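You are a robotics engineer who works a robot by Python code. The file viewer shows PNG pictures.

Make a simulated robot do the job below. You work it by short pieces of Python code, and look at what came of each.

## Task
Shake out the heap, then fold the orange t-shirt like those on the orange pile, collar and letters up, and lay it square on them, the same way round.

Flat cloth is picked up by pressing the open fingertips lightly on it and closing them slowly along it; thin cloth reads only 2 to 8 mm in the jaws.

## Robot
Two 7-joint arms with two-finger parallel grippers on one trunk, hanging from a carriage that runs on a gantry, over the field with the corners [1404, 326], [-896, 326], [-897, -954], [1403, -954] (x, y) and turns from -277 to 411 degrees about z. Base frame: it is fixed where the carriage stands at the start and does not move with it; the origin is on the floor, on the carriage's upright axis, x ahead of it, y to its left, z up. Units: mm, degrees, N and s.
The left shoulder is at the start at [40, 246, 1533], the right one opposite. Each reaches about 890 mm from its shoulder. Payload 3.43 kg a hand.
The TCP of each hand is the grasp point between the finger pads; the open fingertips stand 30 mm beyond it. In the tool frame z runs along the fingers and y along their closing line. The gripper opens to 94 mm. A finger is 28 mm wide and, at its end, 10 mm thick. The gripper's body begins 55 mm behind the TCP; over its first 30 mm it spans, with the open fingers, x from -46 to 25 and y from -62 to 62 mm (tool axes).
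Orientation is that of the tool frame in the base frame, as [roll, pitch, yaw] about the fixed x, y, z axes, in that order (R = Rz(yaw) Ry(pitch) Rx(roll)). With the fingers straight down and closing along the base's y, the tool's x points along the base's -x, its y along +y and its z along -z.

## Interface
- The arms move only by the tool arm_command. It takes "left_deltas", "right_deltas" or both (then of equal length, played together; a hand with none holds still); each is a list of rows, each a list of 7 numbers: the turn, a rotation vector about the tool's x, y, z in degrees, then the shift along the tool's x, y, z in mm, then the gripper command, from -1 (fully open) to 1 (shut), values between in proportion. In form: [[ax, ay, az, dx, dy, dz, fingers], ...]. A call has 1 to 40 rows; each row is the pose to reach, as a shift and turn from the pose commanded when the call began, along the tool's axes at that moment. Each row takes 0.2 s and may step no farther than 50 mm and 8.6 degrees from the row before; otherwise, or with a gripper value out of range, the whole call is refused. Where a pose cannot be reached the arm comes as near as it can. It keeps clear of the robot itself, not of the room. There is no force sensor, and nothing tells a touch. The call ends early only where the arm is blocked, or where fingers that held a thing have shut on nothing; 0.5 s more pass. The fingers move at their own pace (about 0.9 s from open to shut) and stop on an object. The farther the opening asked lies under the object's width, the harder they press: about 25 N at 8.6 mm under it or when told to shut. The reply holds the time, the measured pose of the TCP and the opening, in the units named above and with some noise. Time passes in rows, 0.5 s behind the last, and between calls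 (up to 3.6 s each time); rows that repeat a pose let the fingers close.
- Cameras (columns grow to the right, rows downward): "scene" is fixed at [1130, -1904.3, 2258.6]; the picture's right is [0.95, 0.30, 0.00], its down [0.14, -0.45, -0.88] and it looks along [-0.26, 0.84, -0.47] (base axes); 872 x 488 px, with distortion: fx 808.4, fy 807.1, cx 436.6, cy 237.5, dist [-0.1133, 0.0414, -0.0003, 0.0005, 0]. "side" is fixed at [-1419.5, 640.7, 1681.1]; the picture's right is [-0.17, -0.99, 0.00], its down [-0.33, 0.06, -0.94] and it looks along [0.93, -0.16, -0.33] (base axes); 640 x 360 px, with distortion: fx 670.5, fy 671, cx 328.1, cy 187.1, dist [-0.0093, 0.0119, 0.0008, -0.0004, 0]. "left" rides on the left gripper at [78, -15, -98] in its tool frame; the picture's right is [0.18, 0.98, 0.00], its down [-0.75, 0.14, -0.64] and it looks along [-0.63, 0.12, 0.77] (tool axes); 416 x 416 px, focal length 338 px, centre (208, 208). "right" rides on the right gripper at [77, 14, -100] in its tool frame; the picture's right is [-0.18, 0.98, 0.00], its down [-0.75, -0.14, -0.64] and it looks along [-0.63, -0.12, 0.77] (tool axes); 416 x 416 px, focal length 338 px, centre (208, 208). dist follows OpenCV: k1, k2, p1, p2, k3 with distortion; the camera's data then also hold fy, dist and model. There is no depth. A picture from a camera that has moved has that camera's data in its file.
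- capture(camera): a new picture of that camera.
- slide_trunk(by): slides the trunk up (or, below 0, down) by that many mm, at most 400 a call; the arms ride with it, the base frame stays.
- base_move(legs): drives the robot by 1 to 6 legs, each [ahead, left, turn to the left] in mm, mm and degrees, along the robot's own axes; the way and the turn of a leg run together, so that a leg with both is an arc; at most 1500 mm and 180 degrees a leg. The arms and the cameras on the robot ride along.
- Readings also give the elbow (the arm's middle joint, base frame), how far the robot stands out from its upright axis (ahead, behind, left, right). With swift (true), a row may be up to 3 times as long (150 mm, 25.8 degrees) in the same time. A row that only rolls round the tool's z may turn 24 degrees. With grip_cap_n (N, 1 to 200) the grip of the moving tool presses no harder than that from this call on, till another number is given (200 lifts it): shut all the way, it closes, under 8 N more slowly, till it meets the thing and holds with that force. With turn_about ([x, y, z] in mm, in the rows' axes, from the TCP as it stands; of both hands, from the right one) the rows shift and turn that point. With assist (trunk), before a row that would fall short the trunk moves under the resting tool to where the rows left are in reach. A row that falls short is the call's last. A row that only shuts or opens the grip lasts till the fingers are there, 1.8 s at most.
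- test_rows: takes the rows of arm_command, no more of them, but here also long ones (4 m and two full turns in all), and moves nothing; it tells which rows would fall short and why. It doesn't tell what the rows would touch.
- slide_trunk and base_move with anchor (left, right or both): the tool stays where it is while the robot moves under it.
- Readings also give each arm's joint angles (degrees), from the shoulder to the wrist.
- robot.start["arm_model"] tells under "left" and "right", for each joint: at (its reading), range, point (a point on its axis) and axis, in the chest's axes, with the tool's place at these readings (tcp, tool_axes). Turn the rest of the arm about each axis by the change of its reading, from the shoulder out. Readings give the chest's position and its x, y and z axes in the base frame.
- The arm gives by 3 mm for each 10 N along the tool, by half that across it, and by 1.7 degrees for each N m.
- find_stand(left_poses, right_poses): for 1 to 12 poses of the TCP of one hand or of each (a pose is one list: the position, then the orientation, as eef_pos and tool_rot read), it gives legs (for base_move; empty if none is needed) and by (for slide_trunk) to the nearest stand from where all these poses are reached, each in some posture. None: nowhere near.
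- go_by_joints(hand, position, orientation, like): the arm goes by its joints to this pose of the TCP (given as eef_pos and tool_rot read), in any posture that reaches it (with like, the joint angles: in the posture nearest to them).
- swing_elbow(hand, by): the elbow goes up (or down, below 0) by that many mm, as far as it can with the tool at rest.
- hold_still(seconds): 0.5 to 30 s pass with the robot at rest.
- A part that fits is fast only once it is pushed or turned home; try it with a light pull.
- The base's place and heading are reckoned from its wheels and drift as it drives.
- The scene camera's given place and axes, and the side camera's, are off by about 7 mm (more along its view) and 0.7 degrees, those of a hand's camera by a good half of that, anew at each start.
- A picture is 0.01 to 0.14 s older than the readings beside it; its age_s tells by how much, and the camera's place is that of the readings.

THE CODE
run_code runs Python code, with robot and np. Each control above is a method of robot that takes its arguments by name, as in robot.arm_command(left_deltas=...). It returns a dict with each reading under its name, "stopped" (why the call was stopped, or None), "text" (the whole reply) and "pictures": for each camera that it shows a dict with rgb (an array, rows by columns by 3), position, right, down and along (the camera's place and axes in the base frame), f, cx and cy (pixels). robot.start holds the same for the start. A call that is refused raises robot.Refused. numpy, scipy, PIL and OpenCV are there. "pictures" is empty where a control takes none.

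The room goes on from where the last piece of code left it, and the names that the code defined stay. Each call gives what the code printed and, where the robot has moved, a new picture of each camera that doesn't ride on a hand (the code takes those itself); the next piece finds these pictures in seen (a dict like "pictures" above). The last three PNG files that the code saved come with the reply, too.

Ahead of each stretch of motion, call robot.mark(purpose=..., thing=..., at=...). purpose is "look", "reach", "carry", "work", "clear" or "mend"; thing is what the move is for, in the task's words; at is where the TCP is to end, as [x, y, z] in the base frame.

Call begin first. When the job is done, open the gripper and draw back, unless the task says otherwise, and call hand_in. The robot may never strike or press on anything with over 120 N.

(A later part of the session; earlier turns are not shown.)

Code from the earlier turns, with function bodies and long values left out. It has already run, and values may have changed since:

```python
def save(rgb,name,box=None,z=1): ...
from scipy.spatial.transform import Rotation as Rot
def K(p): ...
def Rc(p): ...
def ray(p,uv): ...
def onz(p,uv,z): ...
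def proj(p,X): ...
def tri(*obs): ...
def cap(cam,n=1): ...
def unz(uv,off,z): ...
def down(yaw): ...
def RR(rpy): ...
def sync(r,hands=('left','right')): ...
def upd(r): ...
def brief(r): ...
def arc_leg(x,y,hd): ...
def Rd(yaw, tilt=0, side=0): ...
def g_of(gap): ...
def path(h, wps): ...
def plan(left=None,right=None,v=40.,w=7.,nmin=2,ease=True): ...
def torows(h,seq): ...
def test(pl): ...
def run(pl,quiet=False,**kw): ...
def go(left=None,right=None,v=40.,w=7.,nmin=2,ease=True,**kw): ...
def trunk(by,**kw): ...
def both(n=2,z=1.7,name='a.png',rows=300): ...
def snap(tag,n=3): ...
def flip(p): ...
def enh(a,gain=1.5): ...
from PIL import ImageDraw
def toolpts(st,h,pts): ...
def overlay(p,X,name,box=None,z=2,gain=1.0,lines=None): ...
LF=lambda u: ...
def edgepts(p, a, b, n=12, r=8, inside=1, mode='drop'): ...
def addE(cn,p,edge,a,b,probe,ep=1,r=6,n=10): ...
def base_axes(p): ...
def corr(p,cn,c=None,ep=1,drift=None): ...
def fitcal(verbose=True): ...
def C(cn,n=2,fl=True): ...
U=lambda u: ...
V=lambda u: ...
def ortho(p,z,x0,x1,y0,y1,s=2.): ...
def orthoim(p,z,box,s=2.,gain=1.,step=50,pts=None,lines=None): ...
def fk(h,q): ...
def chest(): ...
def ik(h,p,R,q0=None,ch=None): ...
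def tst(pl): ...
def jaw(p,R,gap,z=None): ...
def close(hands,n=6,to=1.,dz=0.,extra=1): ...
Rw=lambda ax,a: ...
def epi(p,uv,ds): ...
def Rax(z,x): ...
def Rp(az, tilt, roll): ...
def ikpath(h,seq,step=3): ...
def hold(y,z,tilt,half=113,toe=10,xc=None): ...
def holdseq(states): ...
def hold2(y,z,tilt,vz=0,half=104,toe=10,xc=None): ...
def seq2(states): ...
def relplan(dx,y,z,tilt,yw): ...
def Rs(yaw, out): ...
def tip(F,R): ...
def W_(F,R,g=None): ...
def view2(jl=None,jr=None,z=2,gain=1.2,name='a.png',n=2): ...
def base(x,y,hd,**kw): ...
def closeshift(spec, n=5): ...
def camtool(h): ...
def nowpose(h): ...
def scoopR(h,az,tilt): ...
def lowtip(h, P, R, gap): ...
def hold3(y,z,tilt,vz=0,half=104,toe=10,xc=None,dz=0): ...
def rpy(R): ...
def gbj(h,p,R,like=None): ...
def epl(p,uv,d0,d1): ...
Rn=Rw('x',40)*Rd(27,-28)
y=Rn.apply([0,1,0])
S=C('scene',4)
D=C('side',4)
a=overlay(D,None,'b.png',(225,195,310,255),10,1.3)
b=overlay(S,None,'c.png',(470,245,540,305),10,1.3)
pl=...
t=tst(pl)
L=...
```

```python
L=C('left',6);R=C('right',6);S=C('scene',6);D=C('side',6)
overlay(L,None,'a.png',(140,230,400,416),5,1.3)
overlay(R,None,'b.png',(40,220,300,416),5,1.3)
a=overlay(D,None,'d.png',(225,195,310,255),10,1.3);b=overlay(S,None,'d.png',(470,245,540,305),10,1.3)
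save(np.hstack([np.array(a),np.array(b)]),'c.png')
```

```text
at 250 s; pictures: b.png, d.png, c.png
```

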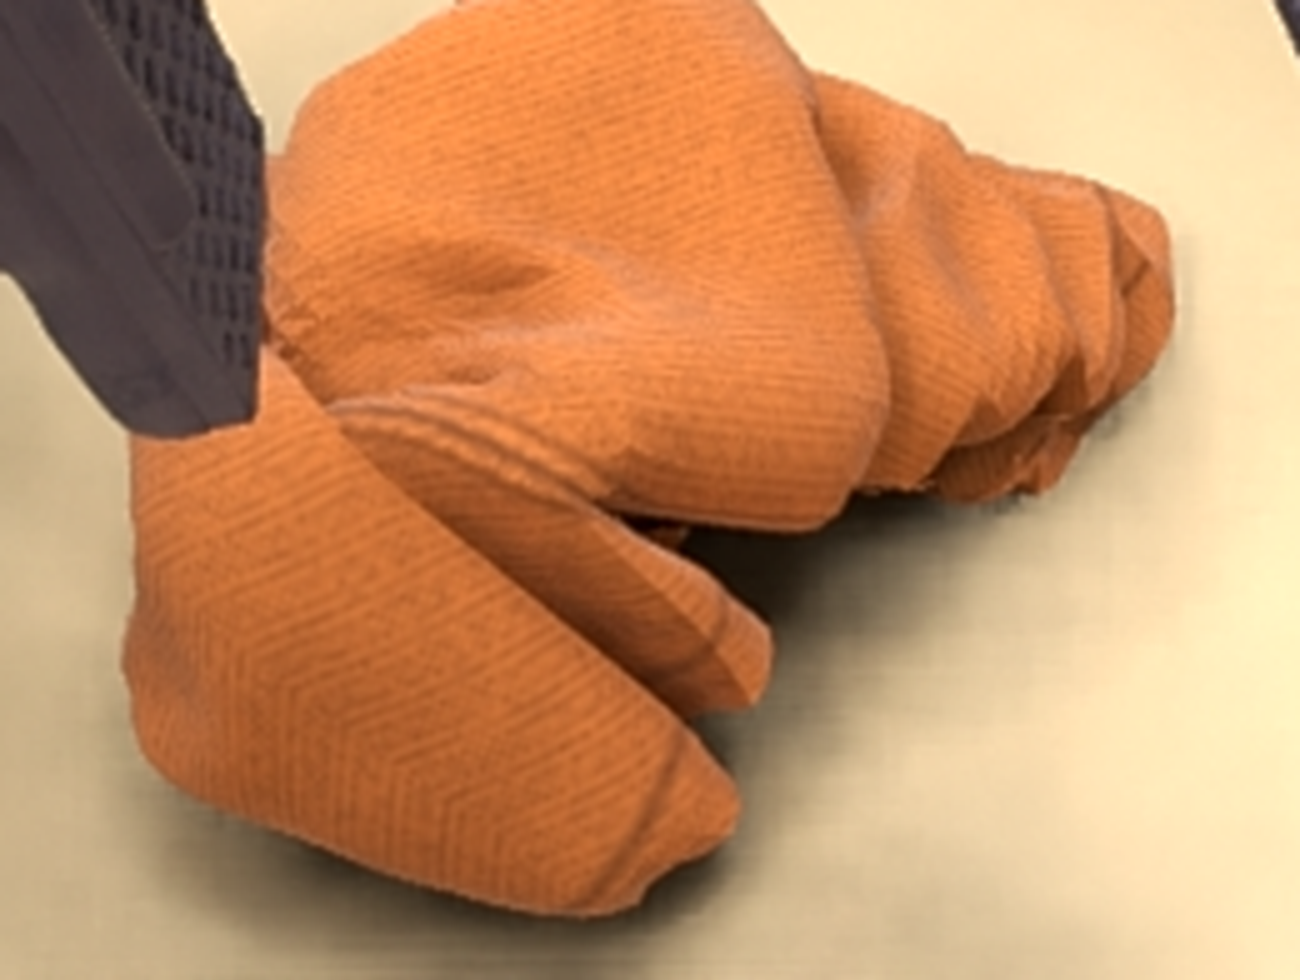

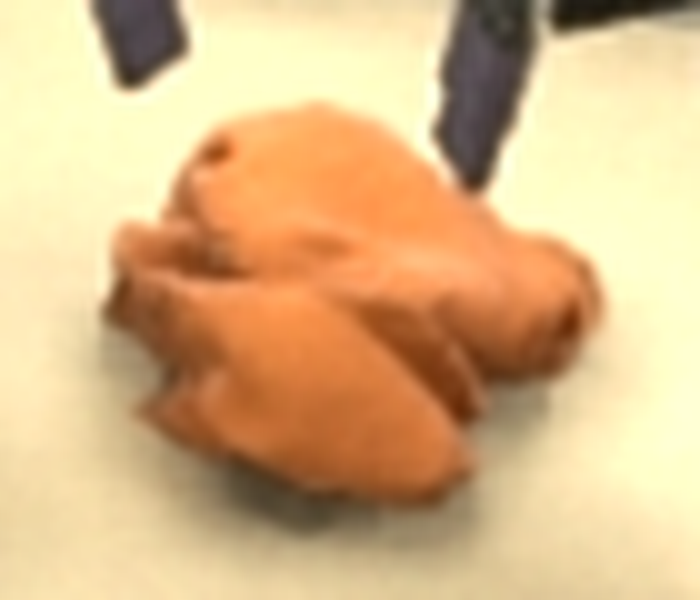

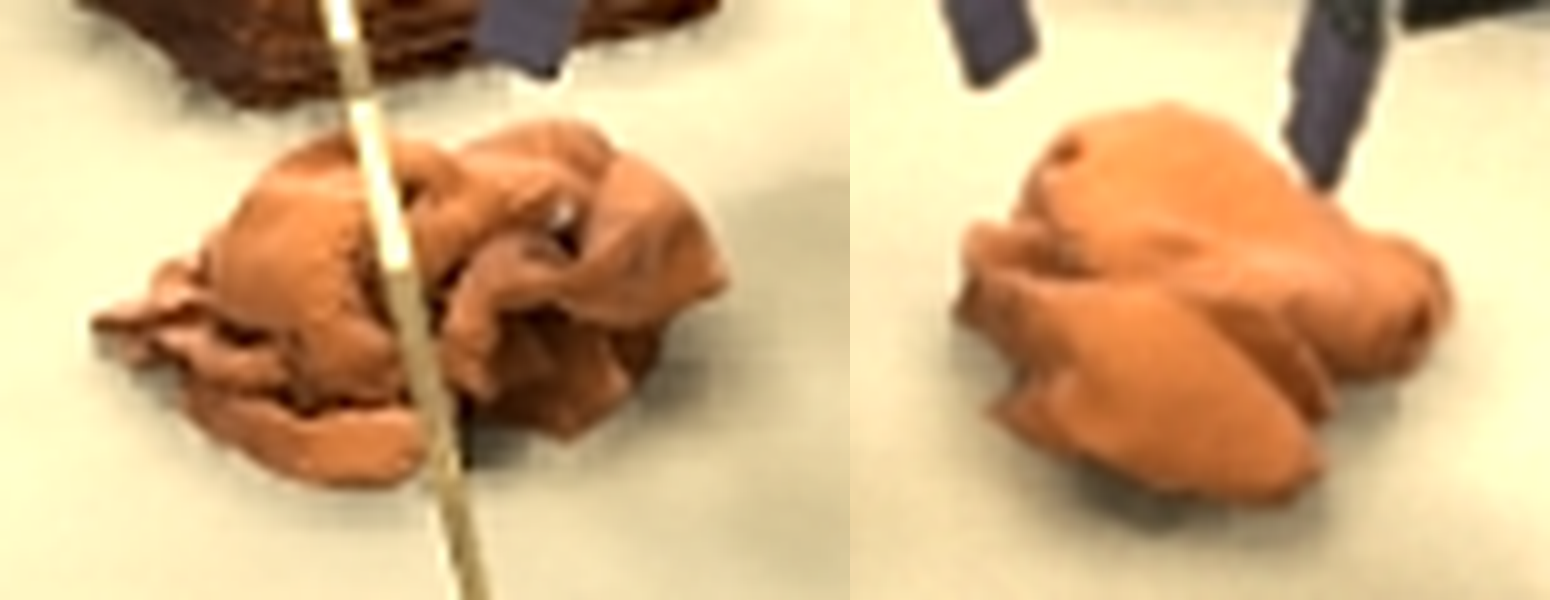

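View a.png

```text
The path a.png is not an absolute path, it should start with `/`. Maybe you meant /a.png?
```

```python
overlay(L,None,'a.png',(140,230,416,416),5,1.3)
```

```text
at 250 s; pictures: a.png
```

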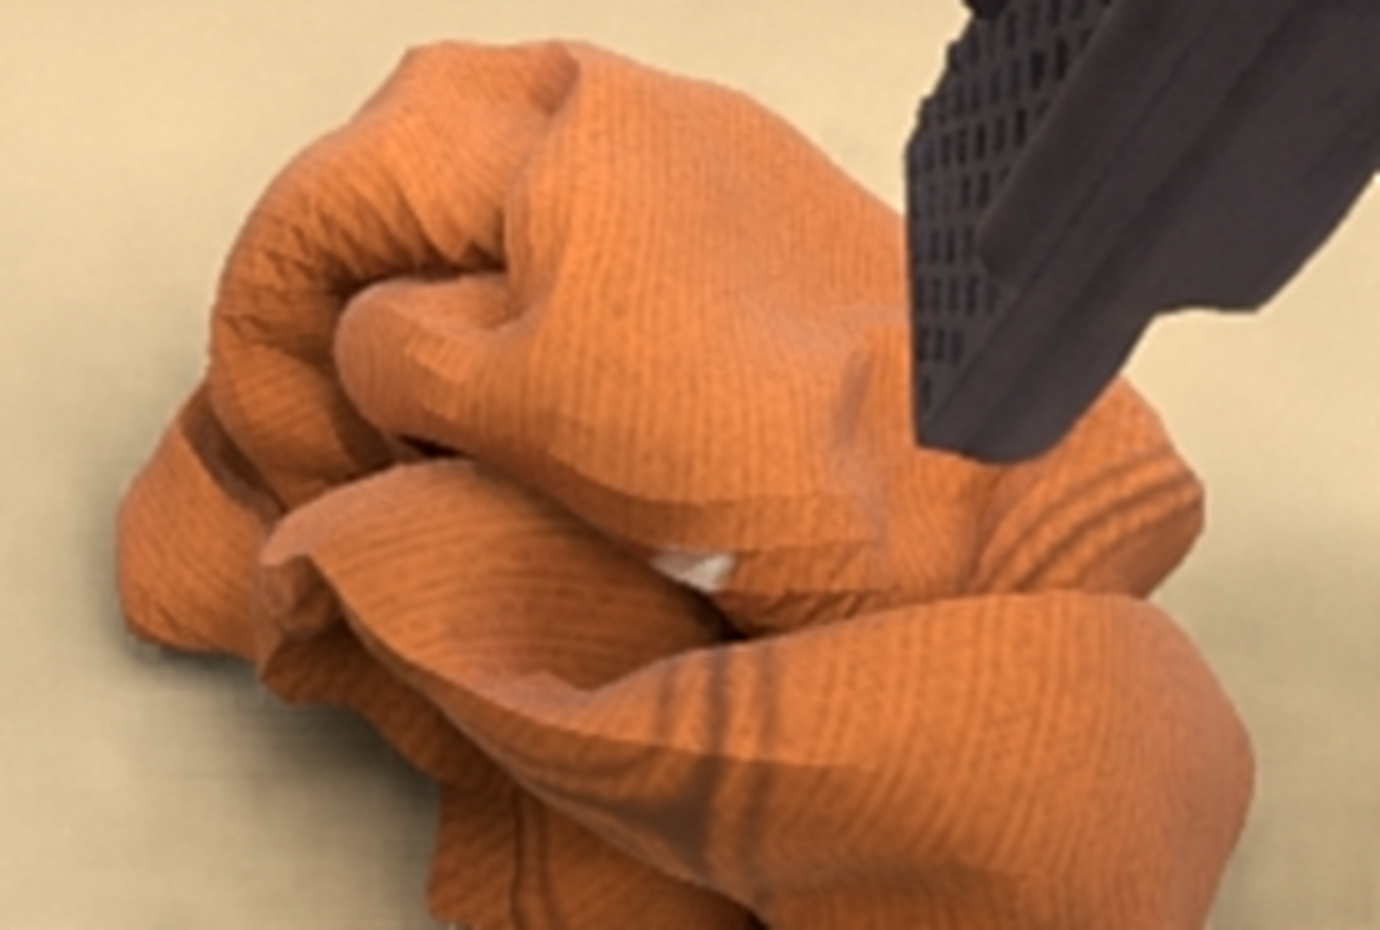

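```python
U=lambda u:unz(u,(140,230),5)
pts=[(285,555),(400,670),(520,770),(712,850),(590,690),(720,650),(440,900)]
def epz(p,uv,zs): return [onz(p,uv,z) for z in zs]
zs=[820,840,860,880,900]
def epover(p,box,z,name,gain=1.3):
    im=overlay(p,None,name,box,z,gain);dr=ImageDraw.Draw(im)
    for i,u in enumerate(pts):
        X=np.array(epz(L,U(u),zs)); uv=(np.array(proj(p,X))+.5-box[:2])*z-.5
        col=[(0,255,0),(0,255,255),(255,255,0),(0,0,255),(255,0,255),(255,255,255),(0,0,0)][i]
        dr.line([tuple(a) for a in uv],fill=col)
        for a,zz in zip(uv,zs): dr.ellipse([a[0]-2,a[1]-2,a[0]+2,a[1]+2],fill=col)
        dr.text(tuple(uv[-1]),str(i),fill=col)
    im.save(name);return im
epover(D,(255,200,305,245),22,'a.png');epover(S,(475,255,525,300),22,'b.png');epover(R,(20,220,220,416),5,'c.png')
for u in pts: print([x.round().tolist() for x in epz(L,U(u),[840,860,880])])
```

```text
[[572.0, 486.0, 840.0], [565.0, 473.0, 860.0], [558.0, 460.0, 880.0]]
[[579.0, 463.0, 840.0], [572.0, 452.0, 860.0], [565.0, 441.0, 880.0]]
[[588.0, 443.0, 840.0], [580.0, 434.0, 860.0], [571.0, 425.0, 880.0]]
[[606.0, 424.0, 840.0], [596.0, 416.0, 860.0], [586.0, 409.0, 880.0]]
[[603.0, 450.0, 840.0], [593.0, 440.0, 860.0], [584.0, 430.0, 880.0]]
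[[624.0, 447.0, 840.0], [613.0, 438.0, 860.0], [601.0, 428.0, 880.0]]
[[570.0, 432.0, 840.0], [563.0, 424.0, 860.0], [557.0, 416.0, 880.0]]
at 250 s; pictures: a.png, b.png, c.png
```

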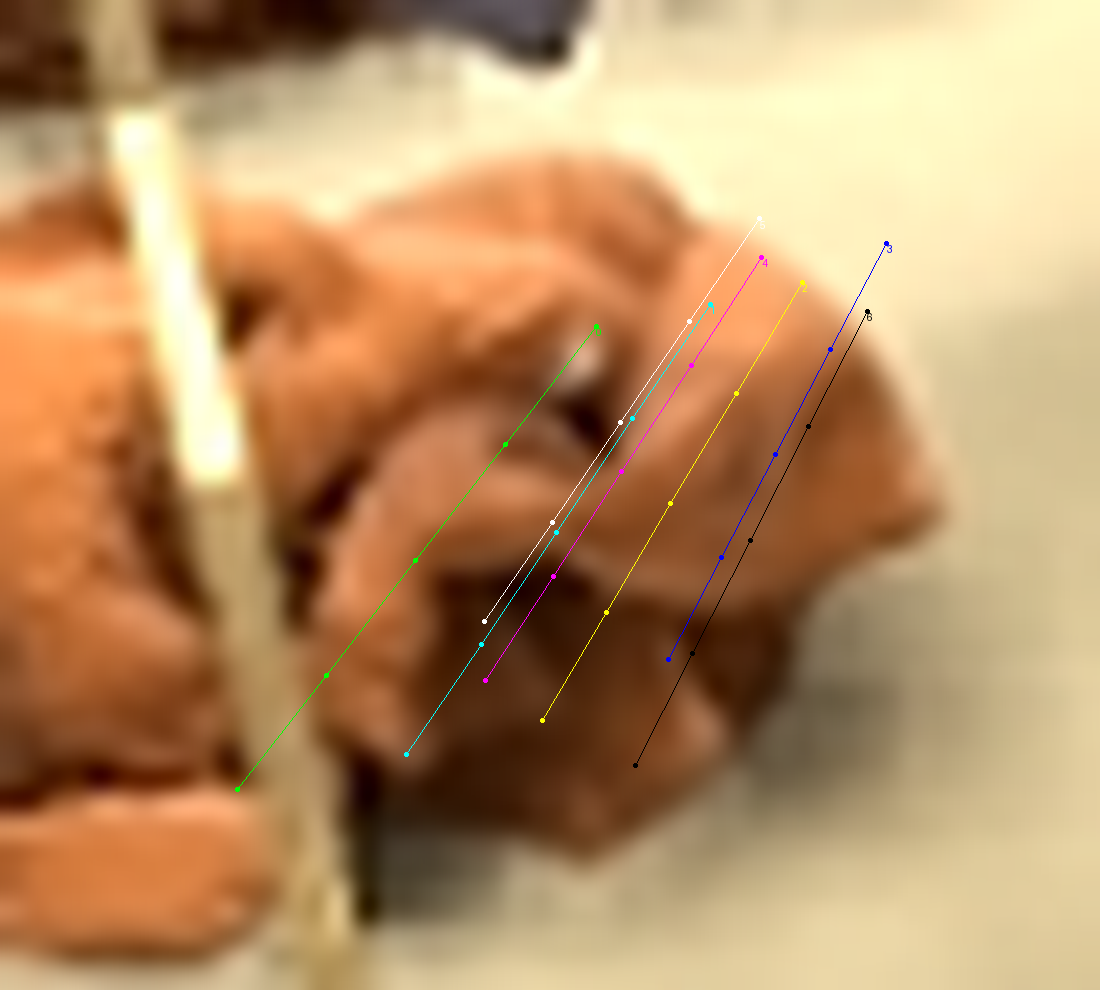

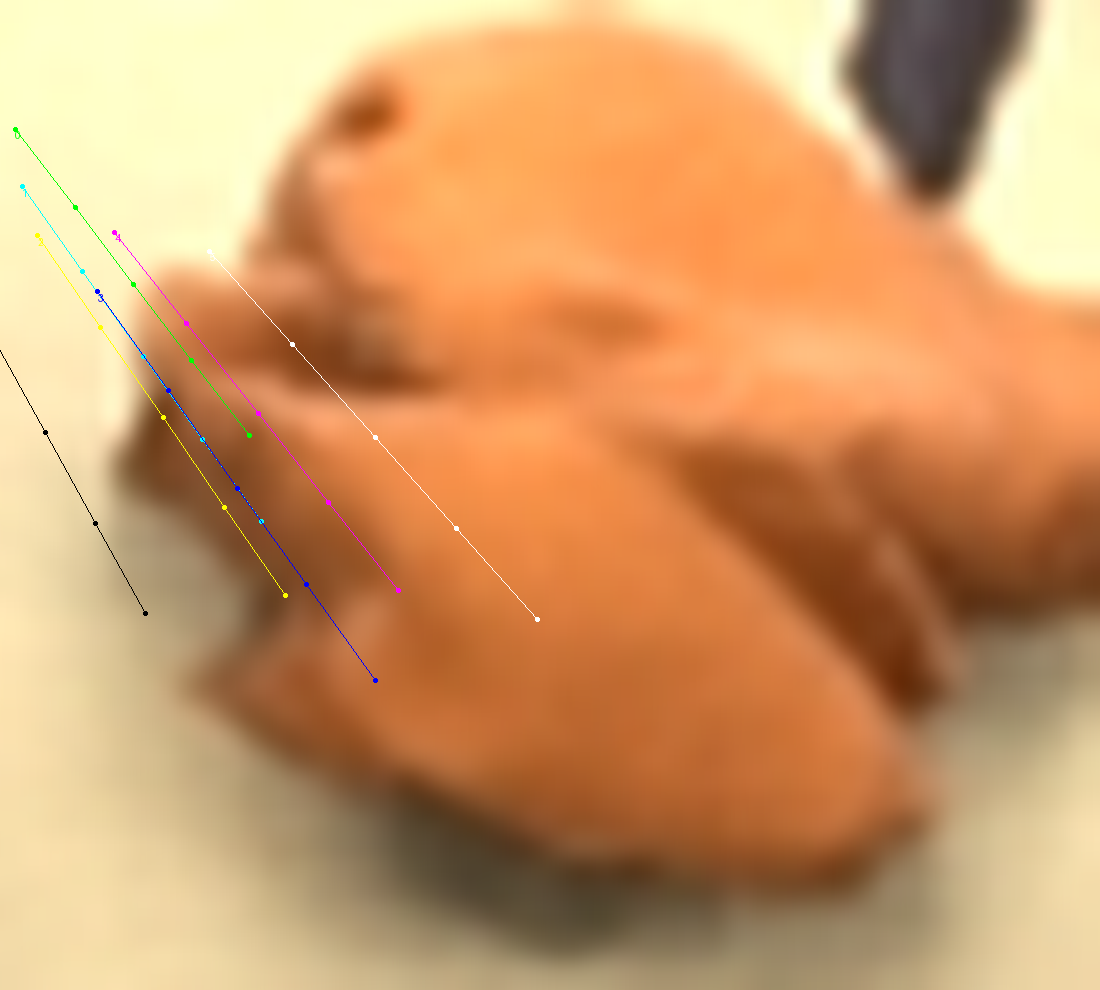

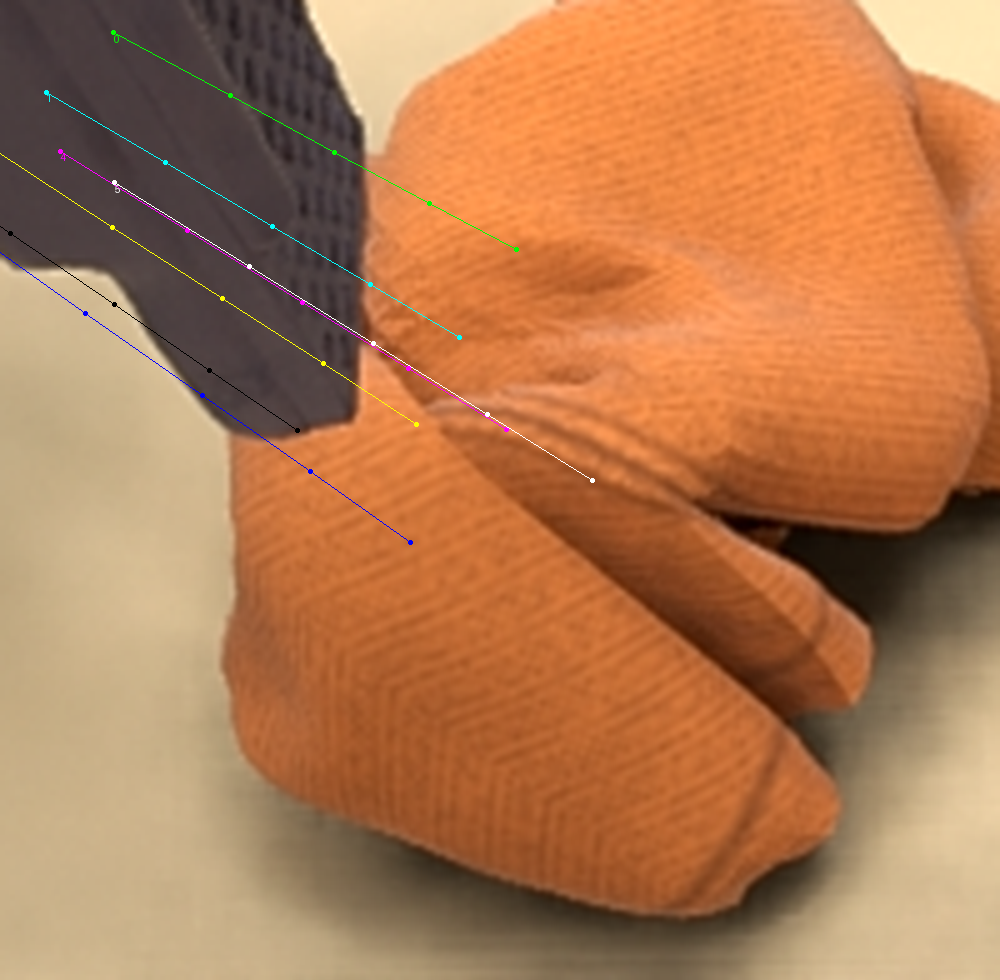

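```python
Rg=Rd(-27)
A=[([575,432,965],Rd(-75,8),-.4),([593,436,925],Rg,0.)]
B=[([593,436,858],Rg,0.)]
for Cc in [
 [([600,470,1030],Rw('x',12)*Rd(-70),1),([610,530,1190],Rw('x',22)*Rd(-130),1),([615,580,1310],Rw('x',30)*Rd(-185),1)],
 [([600,470,1030],Rw('x',5)*Rd(-70),1),([610,530,1190],Rw('x',10)*Rd(-130),1),([615,580,1310],Rw('x',15)*Rd(-185),1)],
 [([600,470,1030],Rw('x',20)*Rd(-70),1),([610,530,1190],Rw('x',35)*Rd(-130),1),([615,580,1310],Rw('x',40)*Rd(-185),1)],
 ]:
    W=A+B+Cc
    rows=[];pl=plan(left=W,right=[([820,365,1000],Rd(-45,30),-1),([890,340,1010],Rd(-40,40),-1)]+[([890,340,1010],Rd(-40,40),-1)]*4,v=48,w=8.2)
    sub={h:q[::2]+[q[-1]] for h,q in pl.items()}
    print(len(pl['left']),tst(sub)[:300])
    q=None
    for p,Rr,g in W:
        q,e,el=ik('left',p,Rr,q); print('   ',q,e,el)
```

```text
36 every row is in reach
    [ -1.   4. -26.  91.  15. -82.  26.] 0.0 [ 446.   75. 1193.]
    [  4.  -7. -19.  75.  33. -80.  50.] 0.0 [ 509.  105. 1201.]
    [  7. -11. -12.  59.  24. -67.  54.] 0.0 [ 526.  124. 1208.]
    [  4.   3. -27.  96.   9. -87.  37.] 0.0 [ 449.  102. 1196.]
    [  15.   -0.  -21.  107.  -14. -100.   -5.] 0.0 [ 466.  166. 1213.]
    [  28.   -4.  -19.  107.  -14. -107.  -62.] 0.1 [ 487.  235. 1248.]
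36 every row is in reach
    [ -1.   4. -26.  91.  15. -82.  26.] 0.0 [ 446.   75. 1193.]
    [  4.  -7. -19.  75.  33. -80.  50.] 0.0 [ 509.  105. 1201.]
    [  7. -11. -12.  59.  24. -67.  54.] 0.0 [ 526.  124. 1208.]
    [  6.  -0. -23.  92.   8. -94.  35.] 0.0 [ 468.  117. 1199.]
    [  19.   -5.  -19.  100.   -3. -110.  -17.] 0.2 [ 492.  190. 1224.]
    [  32.   -6.  -18.  100.   -0. -114.  -76.] 14.1 [ 501.  256. 1265.]
36 every row is in reach
    [ -1.   4. -26.  91.  15. -82.  26.] 0.0 [ 446.   75. 1193.]
    [  4.  -7. -19.  75.  33. -80.  50.] 0.0 [ 509.  105. 1201.]
    [  7. -11. -12.  59.  24. -67.  54.] 0.0 [ 526.  124. 1208.]
    [  2.   8. -32.  99.  14. -79.  39.] 0.0 [ 423.   91. 1196.]
    [ 15.  14. -33. 112. -11. -88.   6.] 0.0 [ 391.  164. 1218.]
    [ 26.   0. -19. 111. -32. -98. -44.] 0.0 [ 464.  223. 1240.]
at 250 s; pictures: scene, side
```

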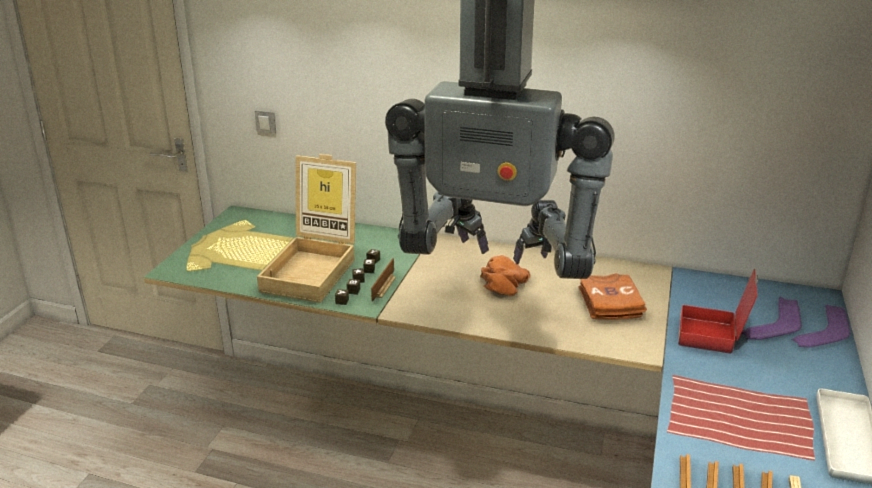

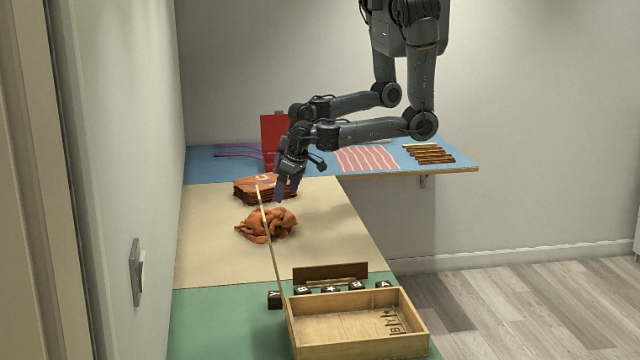

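```python
L0=L
robot.mark(purpose='reach',thing='orange t-shirt (shoulder)',at=[593,436,858])
pl=plan(left=A,right=[([830,365,1005],Rd(-45,30),-1),([890,340,1015],Rd(-40,42),-1)])
run(pl)
L=C('left',4)
overlay(L,None,'a.png',(60,150,380,416),4,1.3,lines=[jaw([593,436,890],Rg,47),jaw([593,436,858],Rg,47)])
overlay(L,np.array([[564,472,862],[573,453,858],[586,440,846],[610,427,833],[593,440,860],[612,437,862]]),'b.png',(60,150,380,416),4,1.3)
```

```text
left err [ 1.1 -0.5  0. ] 0.2
right err [ 0.3 -1.6 -0.7] 0.3
t 254.5 stopped None
  left [594.1, 435.5, 925.0] [-179.9, 0.2, -27.0] gap 48.0 q [4.5, -8.5, -19.3, 74.3, 37.8, -79.0, 45.7] el [516.0, 106.0, 1203.0]
  right [890.3, 338.4, 1014.3] [179.8, 41.9, -40.4] gap 91.5 q [-24.7, 3.2, 16.0, 110.3, -65.0, -38.3, 2.4] el [975.0, -63.0, 1213.0]
  base [701.5, 10.2, 90.0] chest [701.3, 10.5, 1532.7]
at 254 s; pictures: scene, side, a.png, b.png
```

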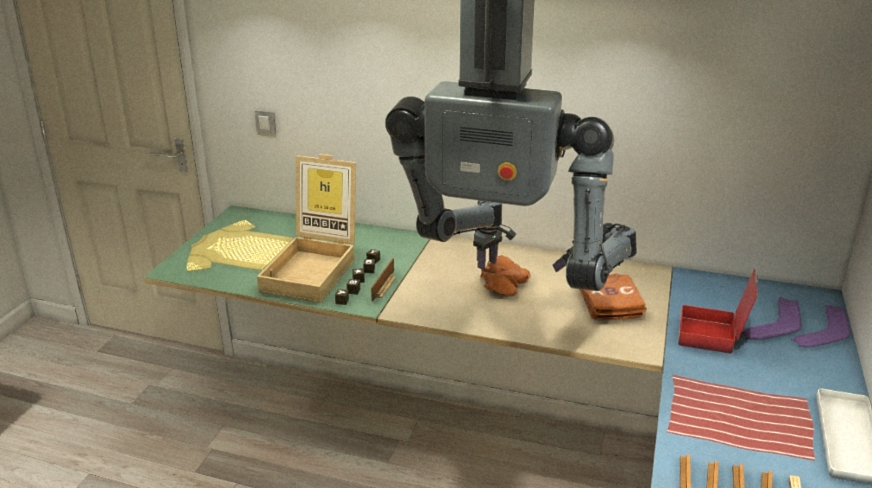

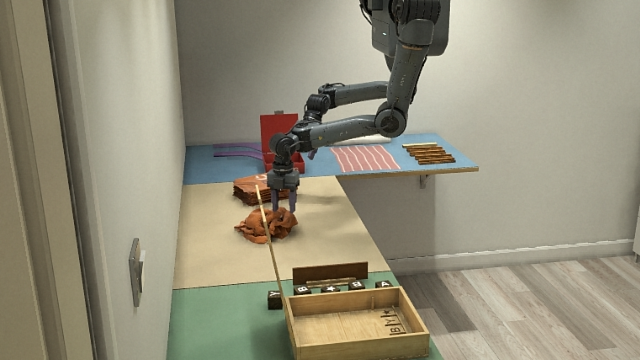

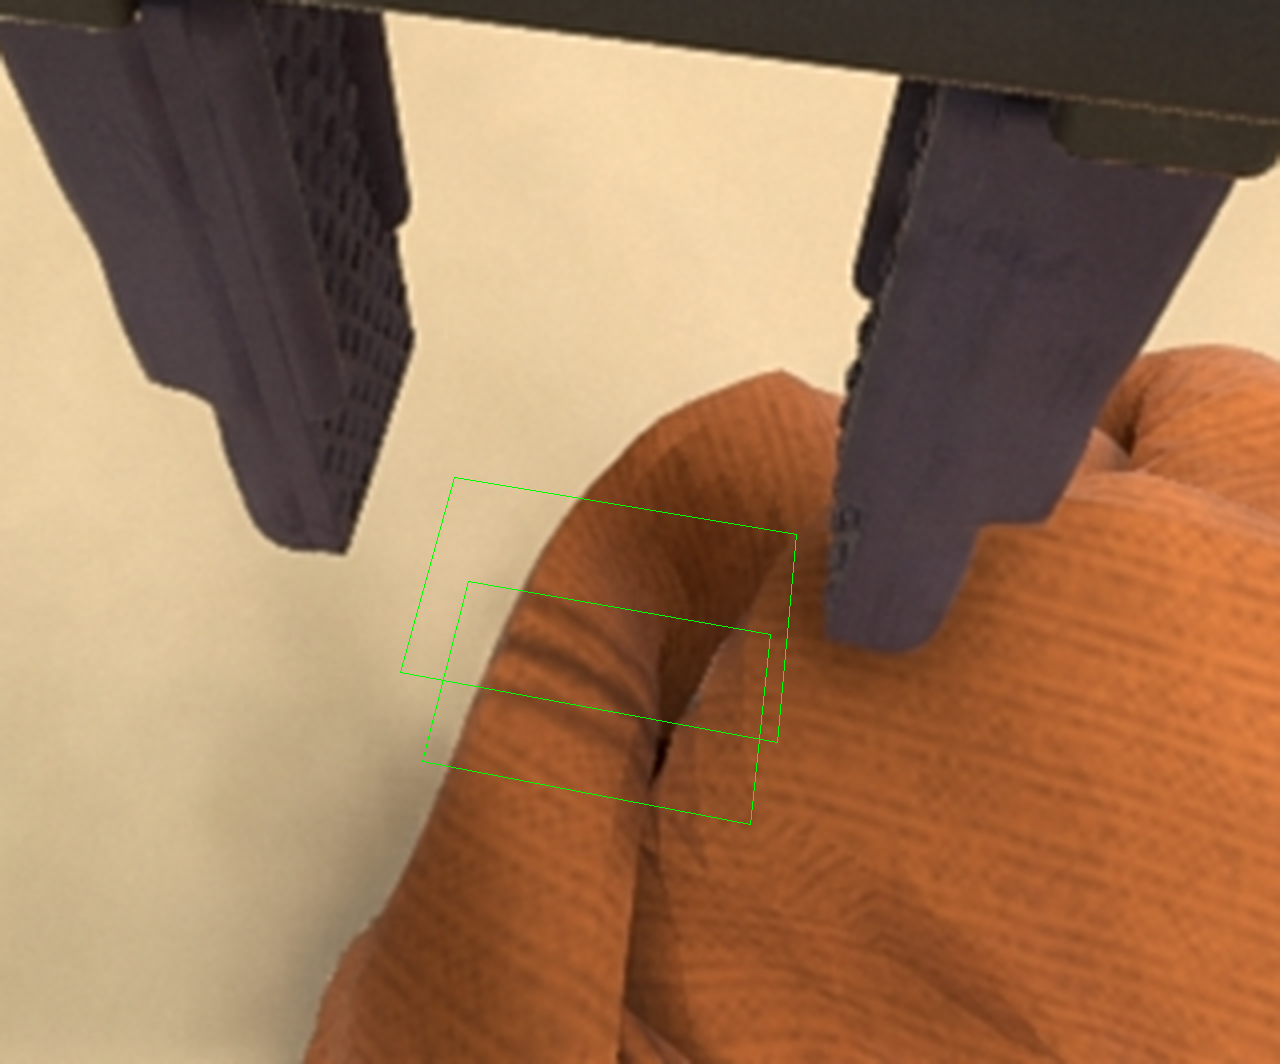

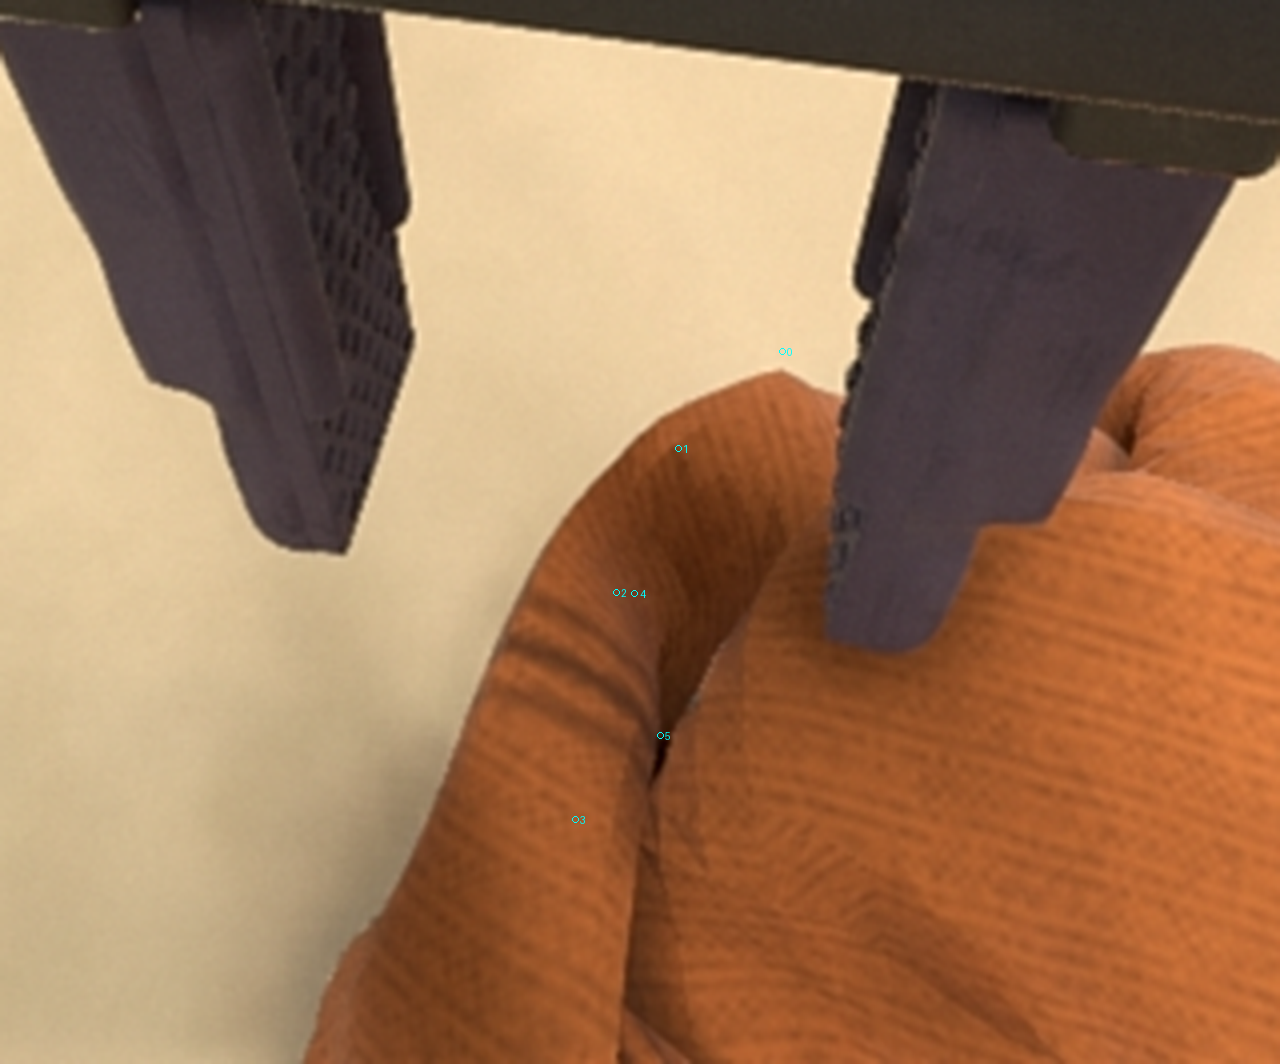

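```python
V=lambda u:unz(u,(60,150),4)
for a,b in [((262,558),(780,372)),((718,690),(612,685)),((715,755),(550,660)),((740,632),(655,775))]:
    print(tri((L0,U(a)),(L,V(b))))
Rg=Rd(-33)
P=np.array([582,434,866.])
overlay(L,None,'a.png',(60,150,380,416),4,1.3,lines=[jaw(P+[0,0,32],Rg,40),jaw(P,Rg,40)])
overlay(L0,None,'b.png',(140,230,416,416),5,1.3,lines=[jaw(P+[0,0,32],Rg,40),jaw(P,Rg,40)])
```

```text
(array([563.1, 474. , 856.8]), [1.8, 1.8])
(array([606. , 431.9, 865.1]), [1.0, 1.0])
(array([600.8, 425.4, 864.5]), [1.2, 1.2])
(array([615.7, 436.2, 862.4]), [1.5, 1.5])
at 254 s; pictures: a.png, b.png
```

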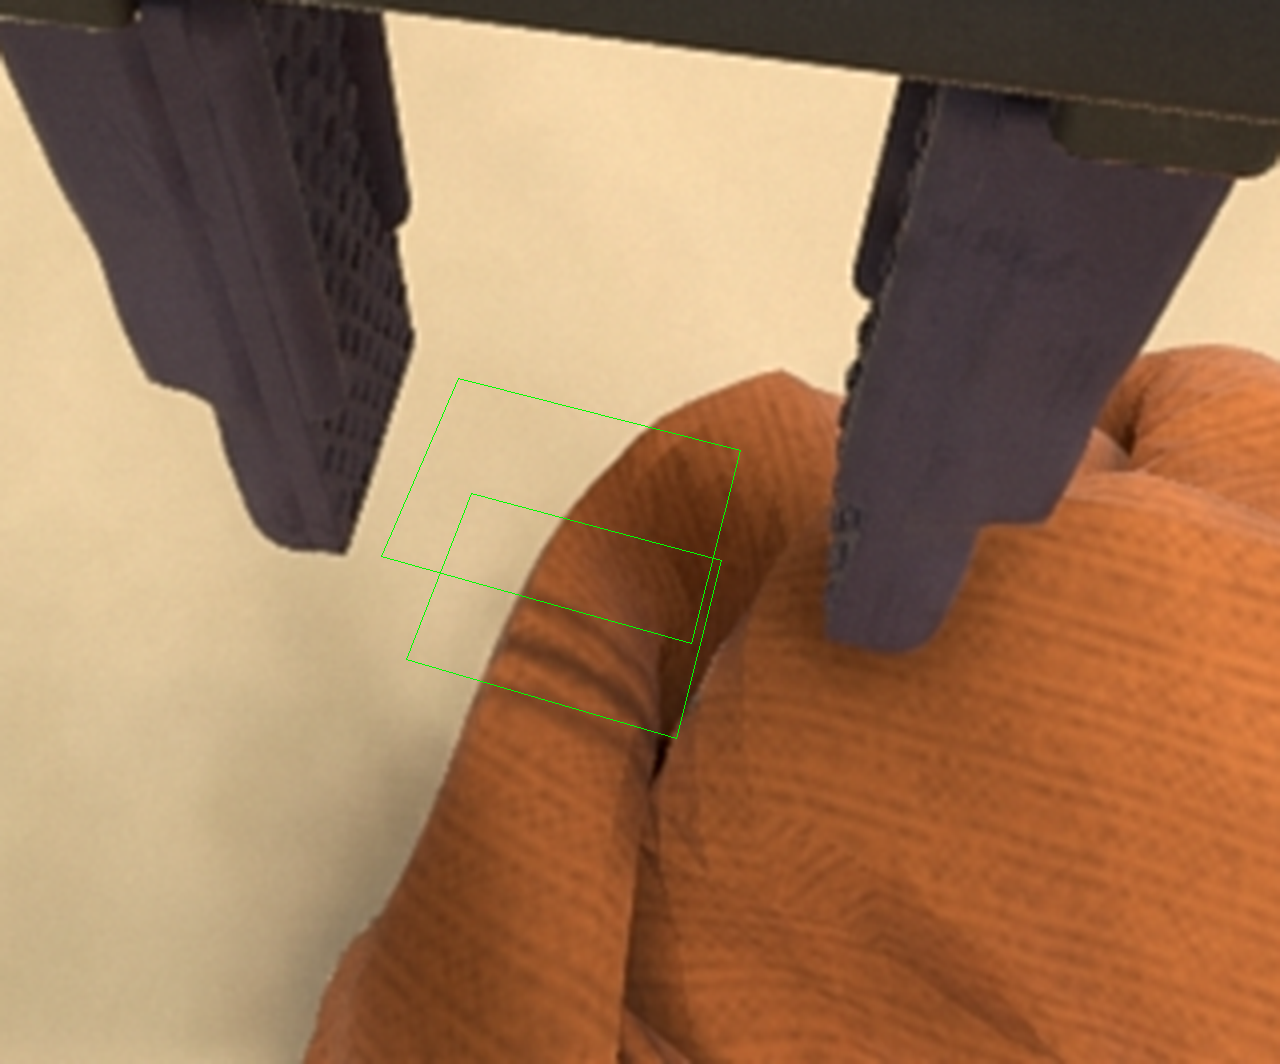

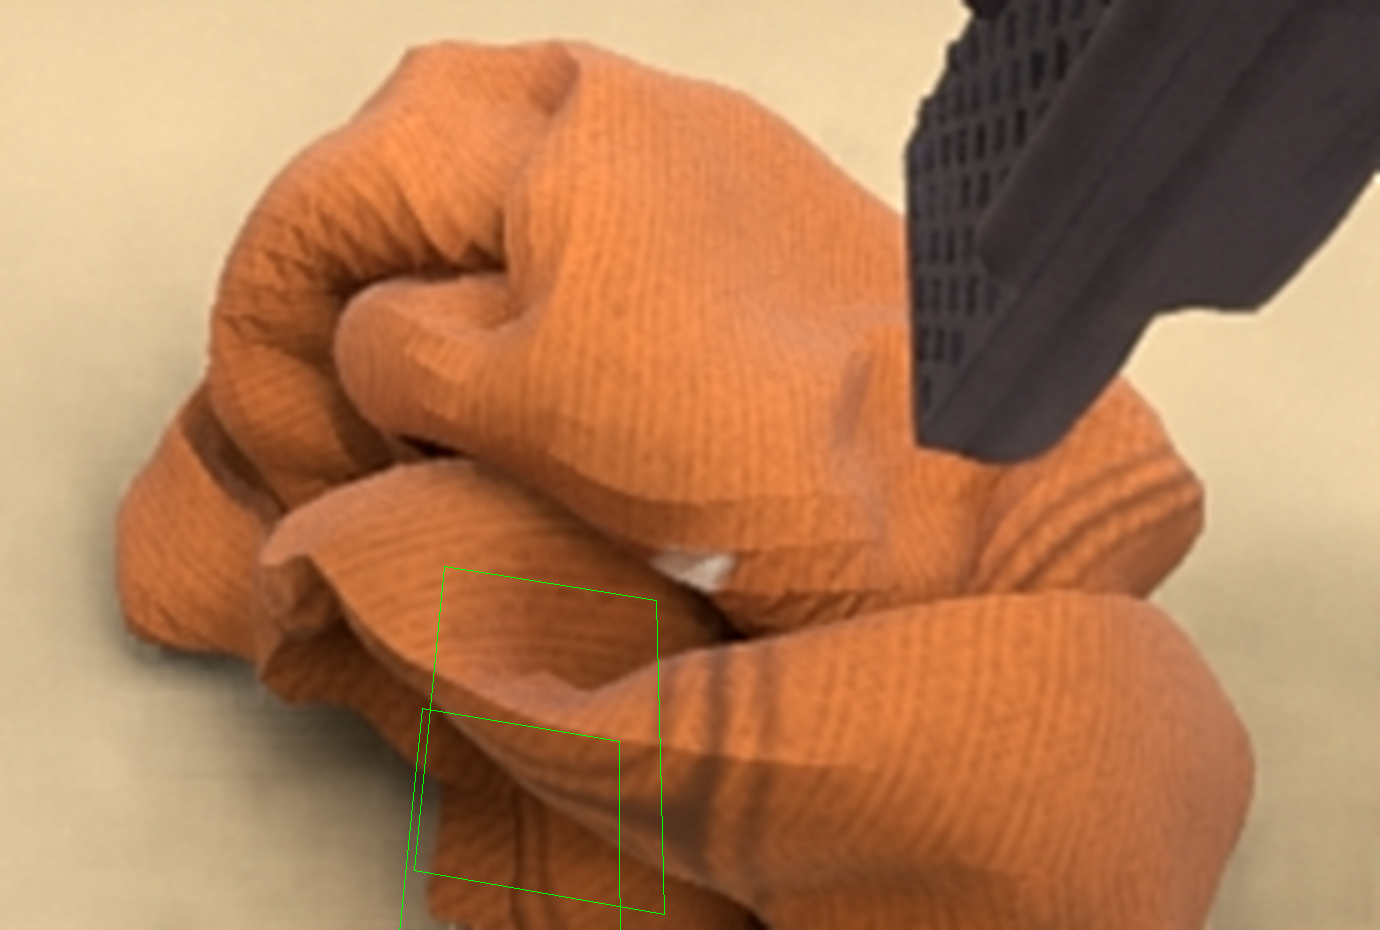

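```python
P=np.array([583,433.5,862.])
go(left=[(P+[0,0,36],Rg,g_of(42)),(P,Rg,g_of(42))],v=20)
L=C('left',3);D=C('side',3)
overlay(L,None,'a.png',(60,150,380,416),4,1.3)
overlay(D,None,'b.png',(245,185,315,250),12,1.3)
```

```text
left err [ 1.7 -0.2  0. ] 0.4
t 256.0 stopped None
  left [584.7, 433.3, 862.0] [179.8, 0.1, -32.7] gap 42.2 q [6.4, -10.3, -11.8, 61.6, 24.5, -68.3, 47.4] el [522.0, 118.0, 1206.0]
  right [890.5, 338.1, 1014.3] [179.8, 41.9, -40.4] gap 91.5 q [-24.7, 3.3, 16.0, 110.4, -65.1, -38.3, 2.5] el [975.0, -64.0, 1213.0]
  base [701.5, 10.2, 90.0] chest [701.3, 10.5, 1532.6]
at 256 s; pictures: scene, side, a.png, b.png
```

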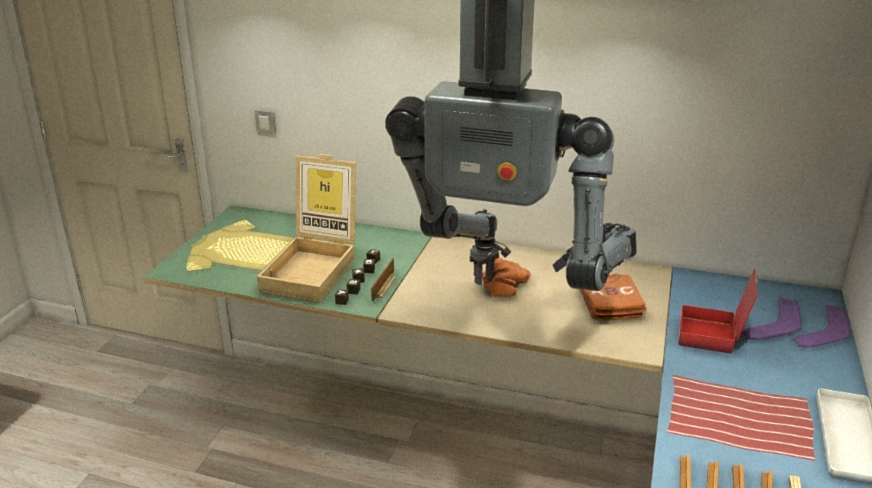

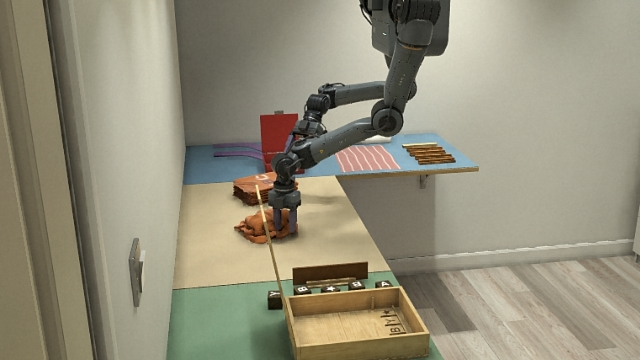

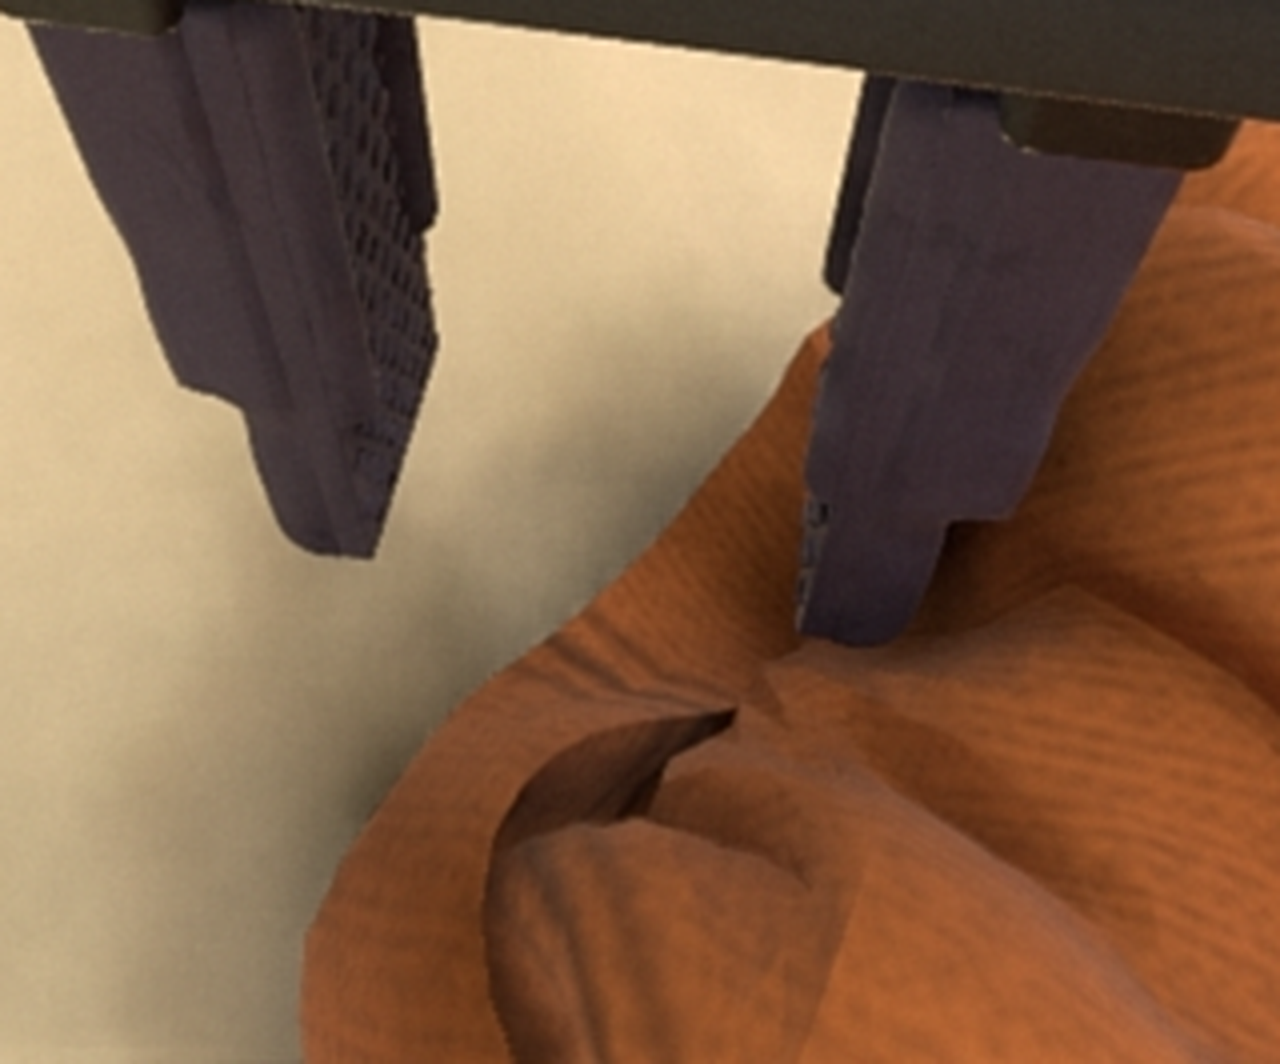

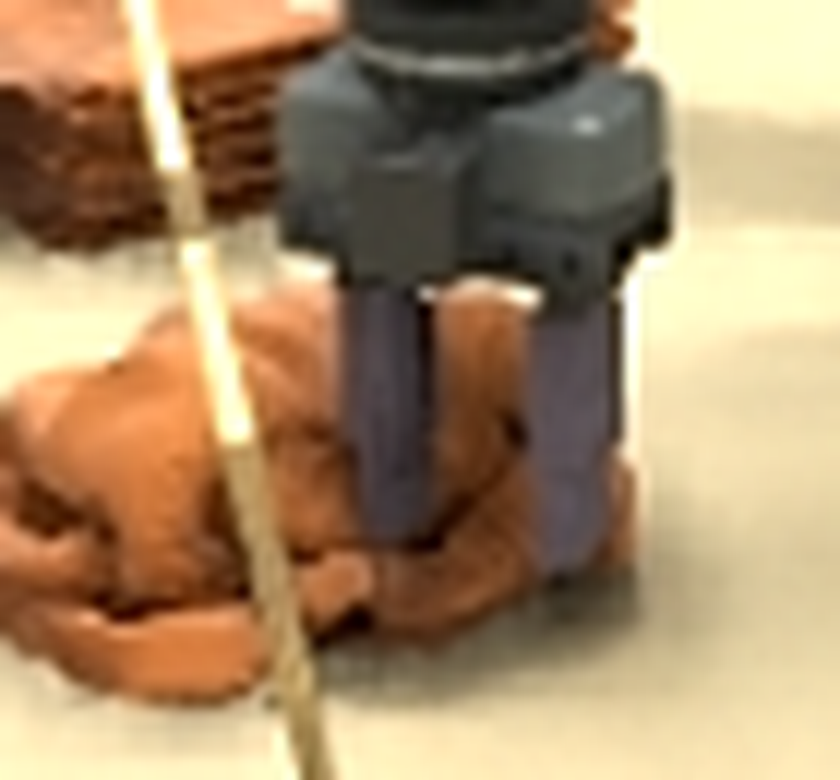

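```python
def Rh(az,tilt,camaz):
    z=np.array([np.sin(np.radians(tilt))*np.cos(np.radians(az)),np.sin(np.radians(tilt))*np.sin(np.radians(az)),-np.cos(np.radians(tilt))])
    x=np.array([np.cos(np.radians(camaz)),np.sin(np.radians(camaz)),0.]); x-=z*(x@z); x/=np.linalg.norm(x)
    return Rot.from_matrix(np.c_[x,np.cross(z,x),z])
R1=Rh(55,25,-35);R2=Rh(52,62,-38)
W=[(np.array([578,424,892.]),R1,g_of(46)),W_([565,412,853],R2,g_of(52))]
print(W[1][0])
pl=plan(left=W);t=tst(pl);print(t)
if 'every' in t:
    run(pl)
    L=C('left',3);D=C('side',3);S=C('scene',3)
    overlay(L,None,'a.png',(60,150,416,416),3.5,1.4)
    overlay(D,None,'b.png',(245,185,315,250),12,1.3)
```

```text
[548.69209547 391.12683406 867.08414688]
every row is in reach
left err [ 1.2 -1.2 -0.4] 0.3
t 258.9 stopped None
  left [549.9, 389.9, 866.7] [-117.8, 0.1, -37.8] gap 52.1 q [-11.5, -3.1, 16.9, 62.1, -46.7, -1.6, 58.5] el [465.0, 13.0, 1195.0]
  right [890.7, 338.3, 1014.5] [179.8, 41.9, -40.4] gap 91.5 q [-24.7, 3.3, 16.1, 110.3, -65.1, -38.3, 2.5] el [976.0, -63.0, 1214.0]
  base [701.5, 10.2, 90.0] chest [701.3, 10.5, 1533.0]
at 259 s; pictures: scene, side, a.png, b.png
```

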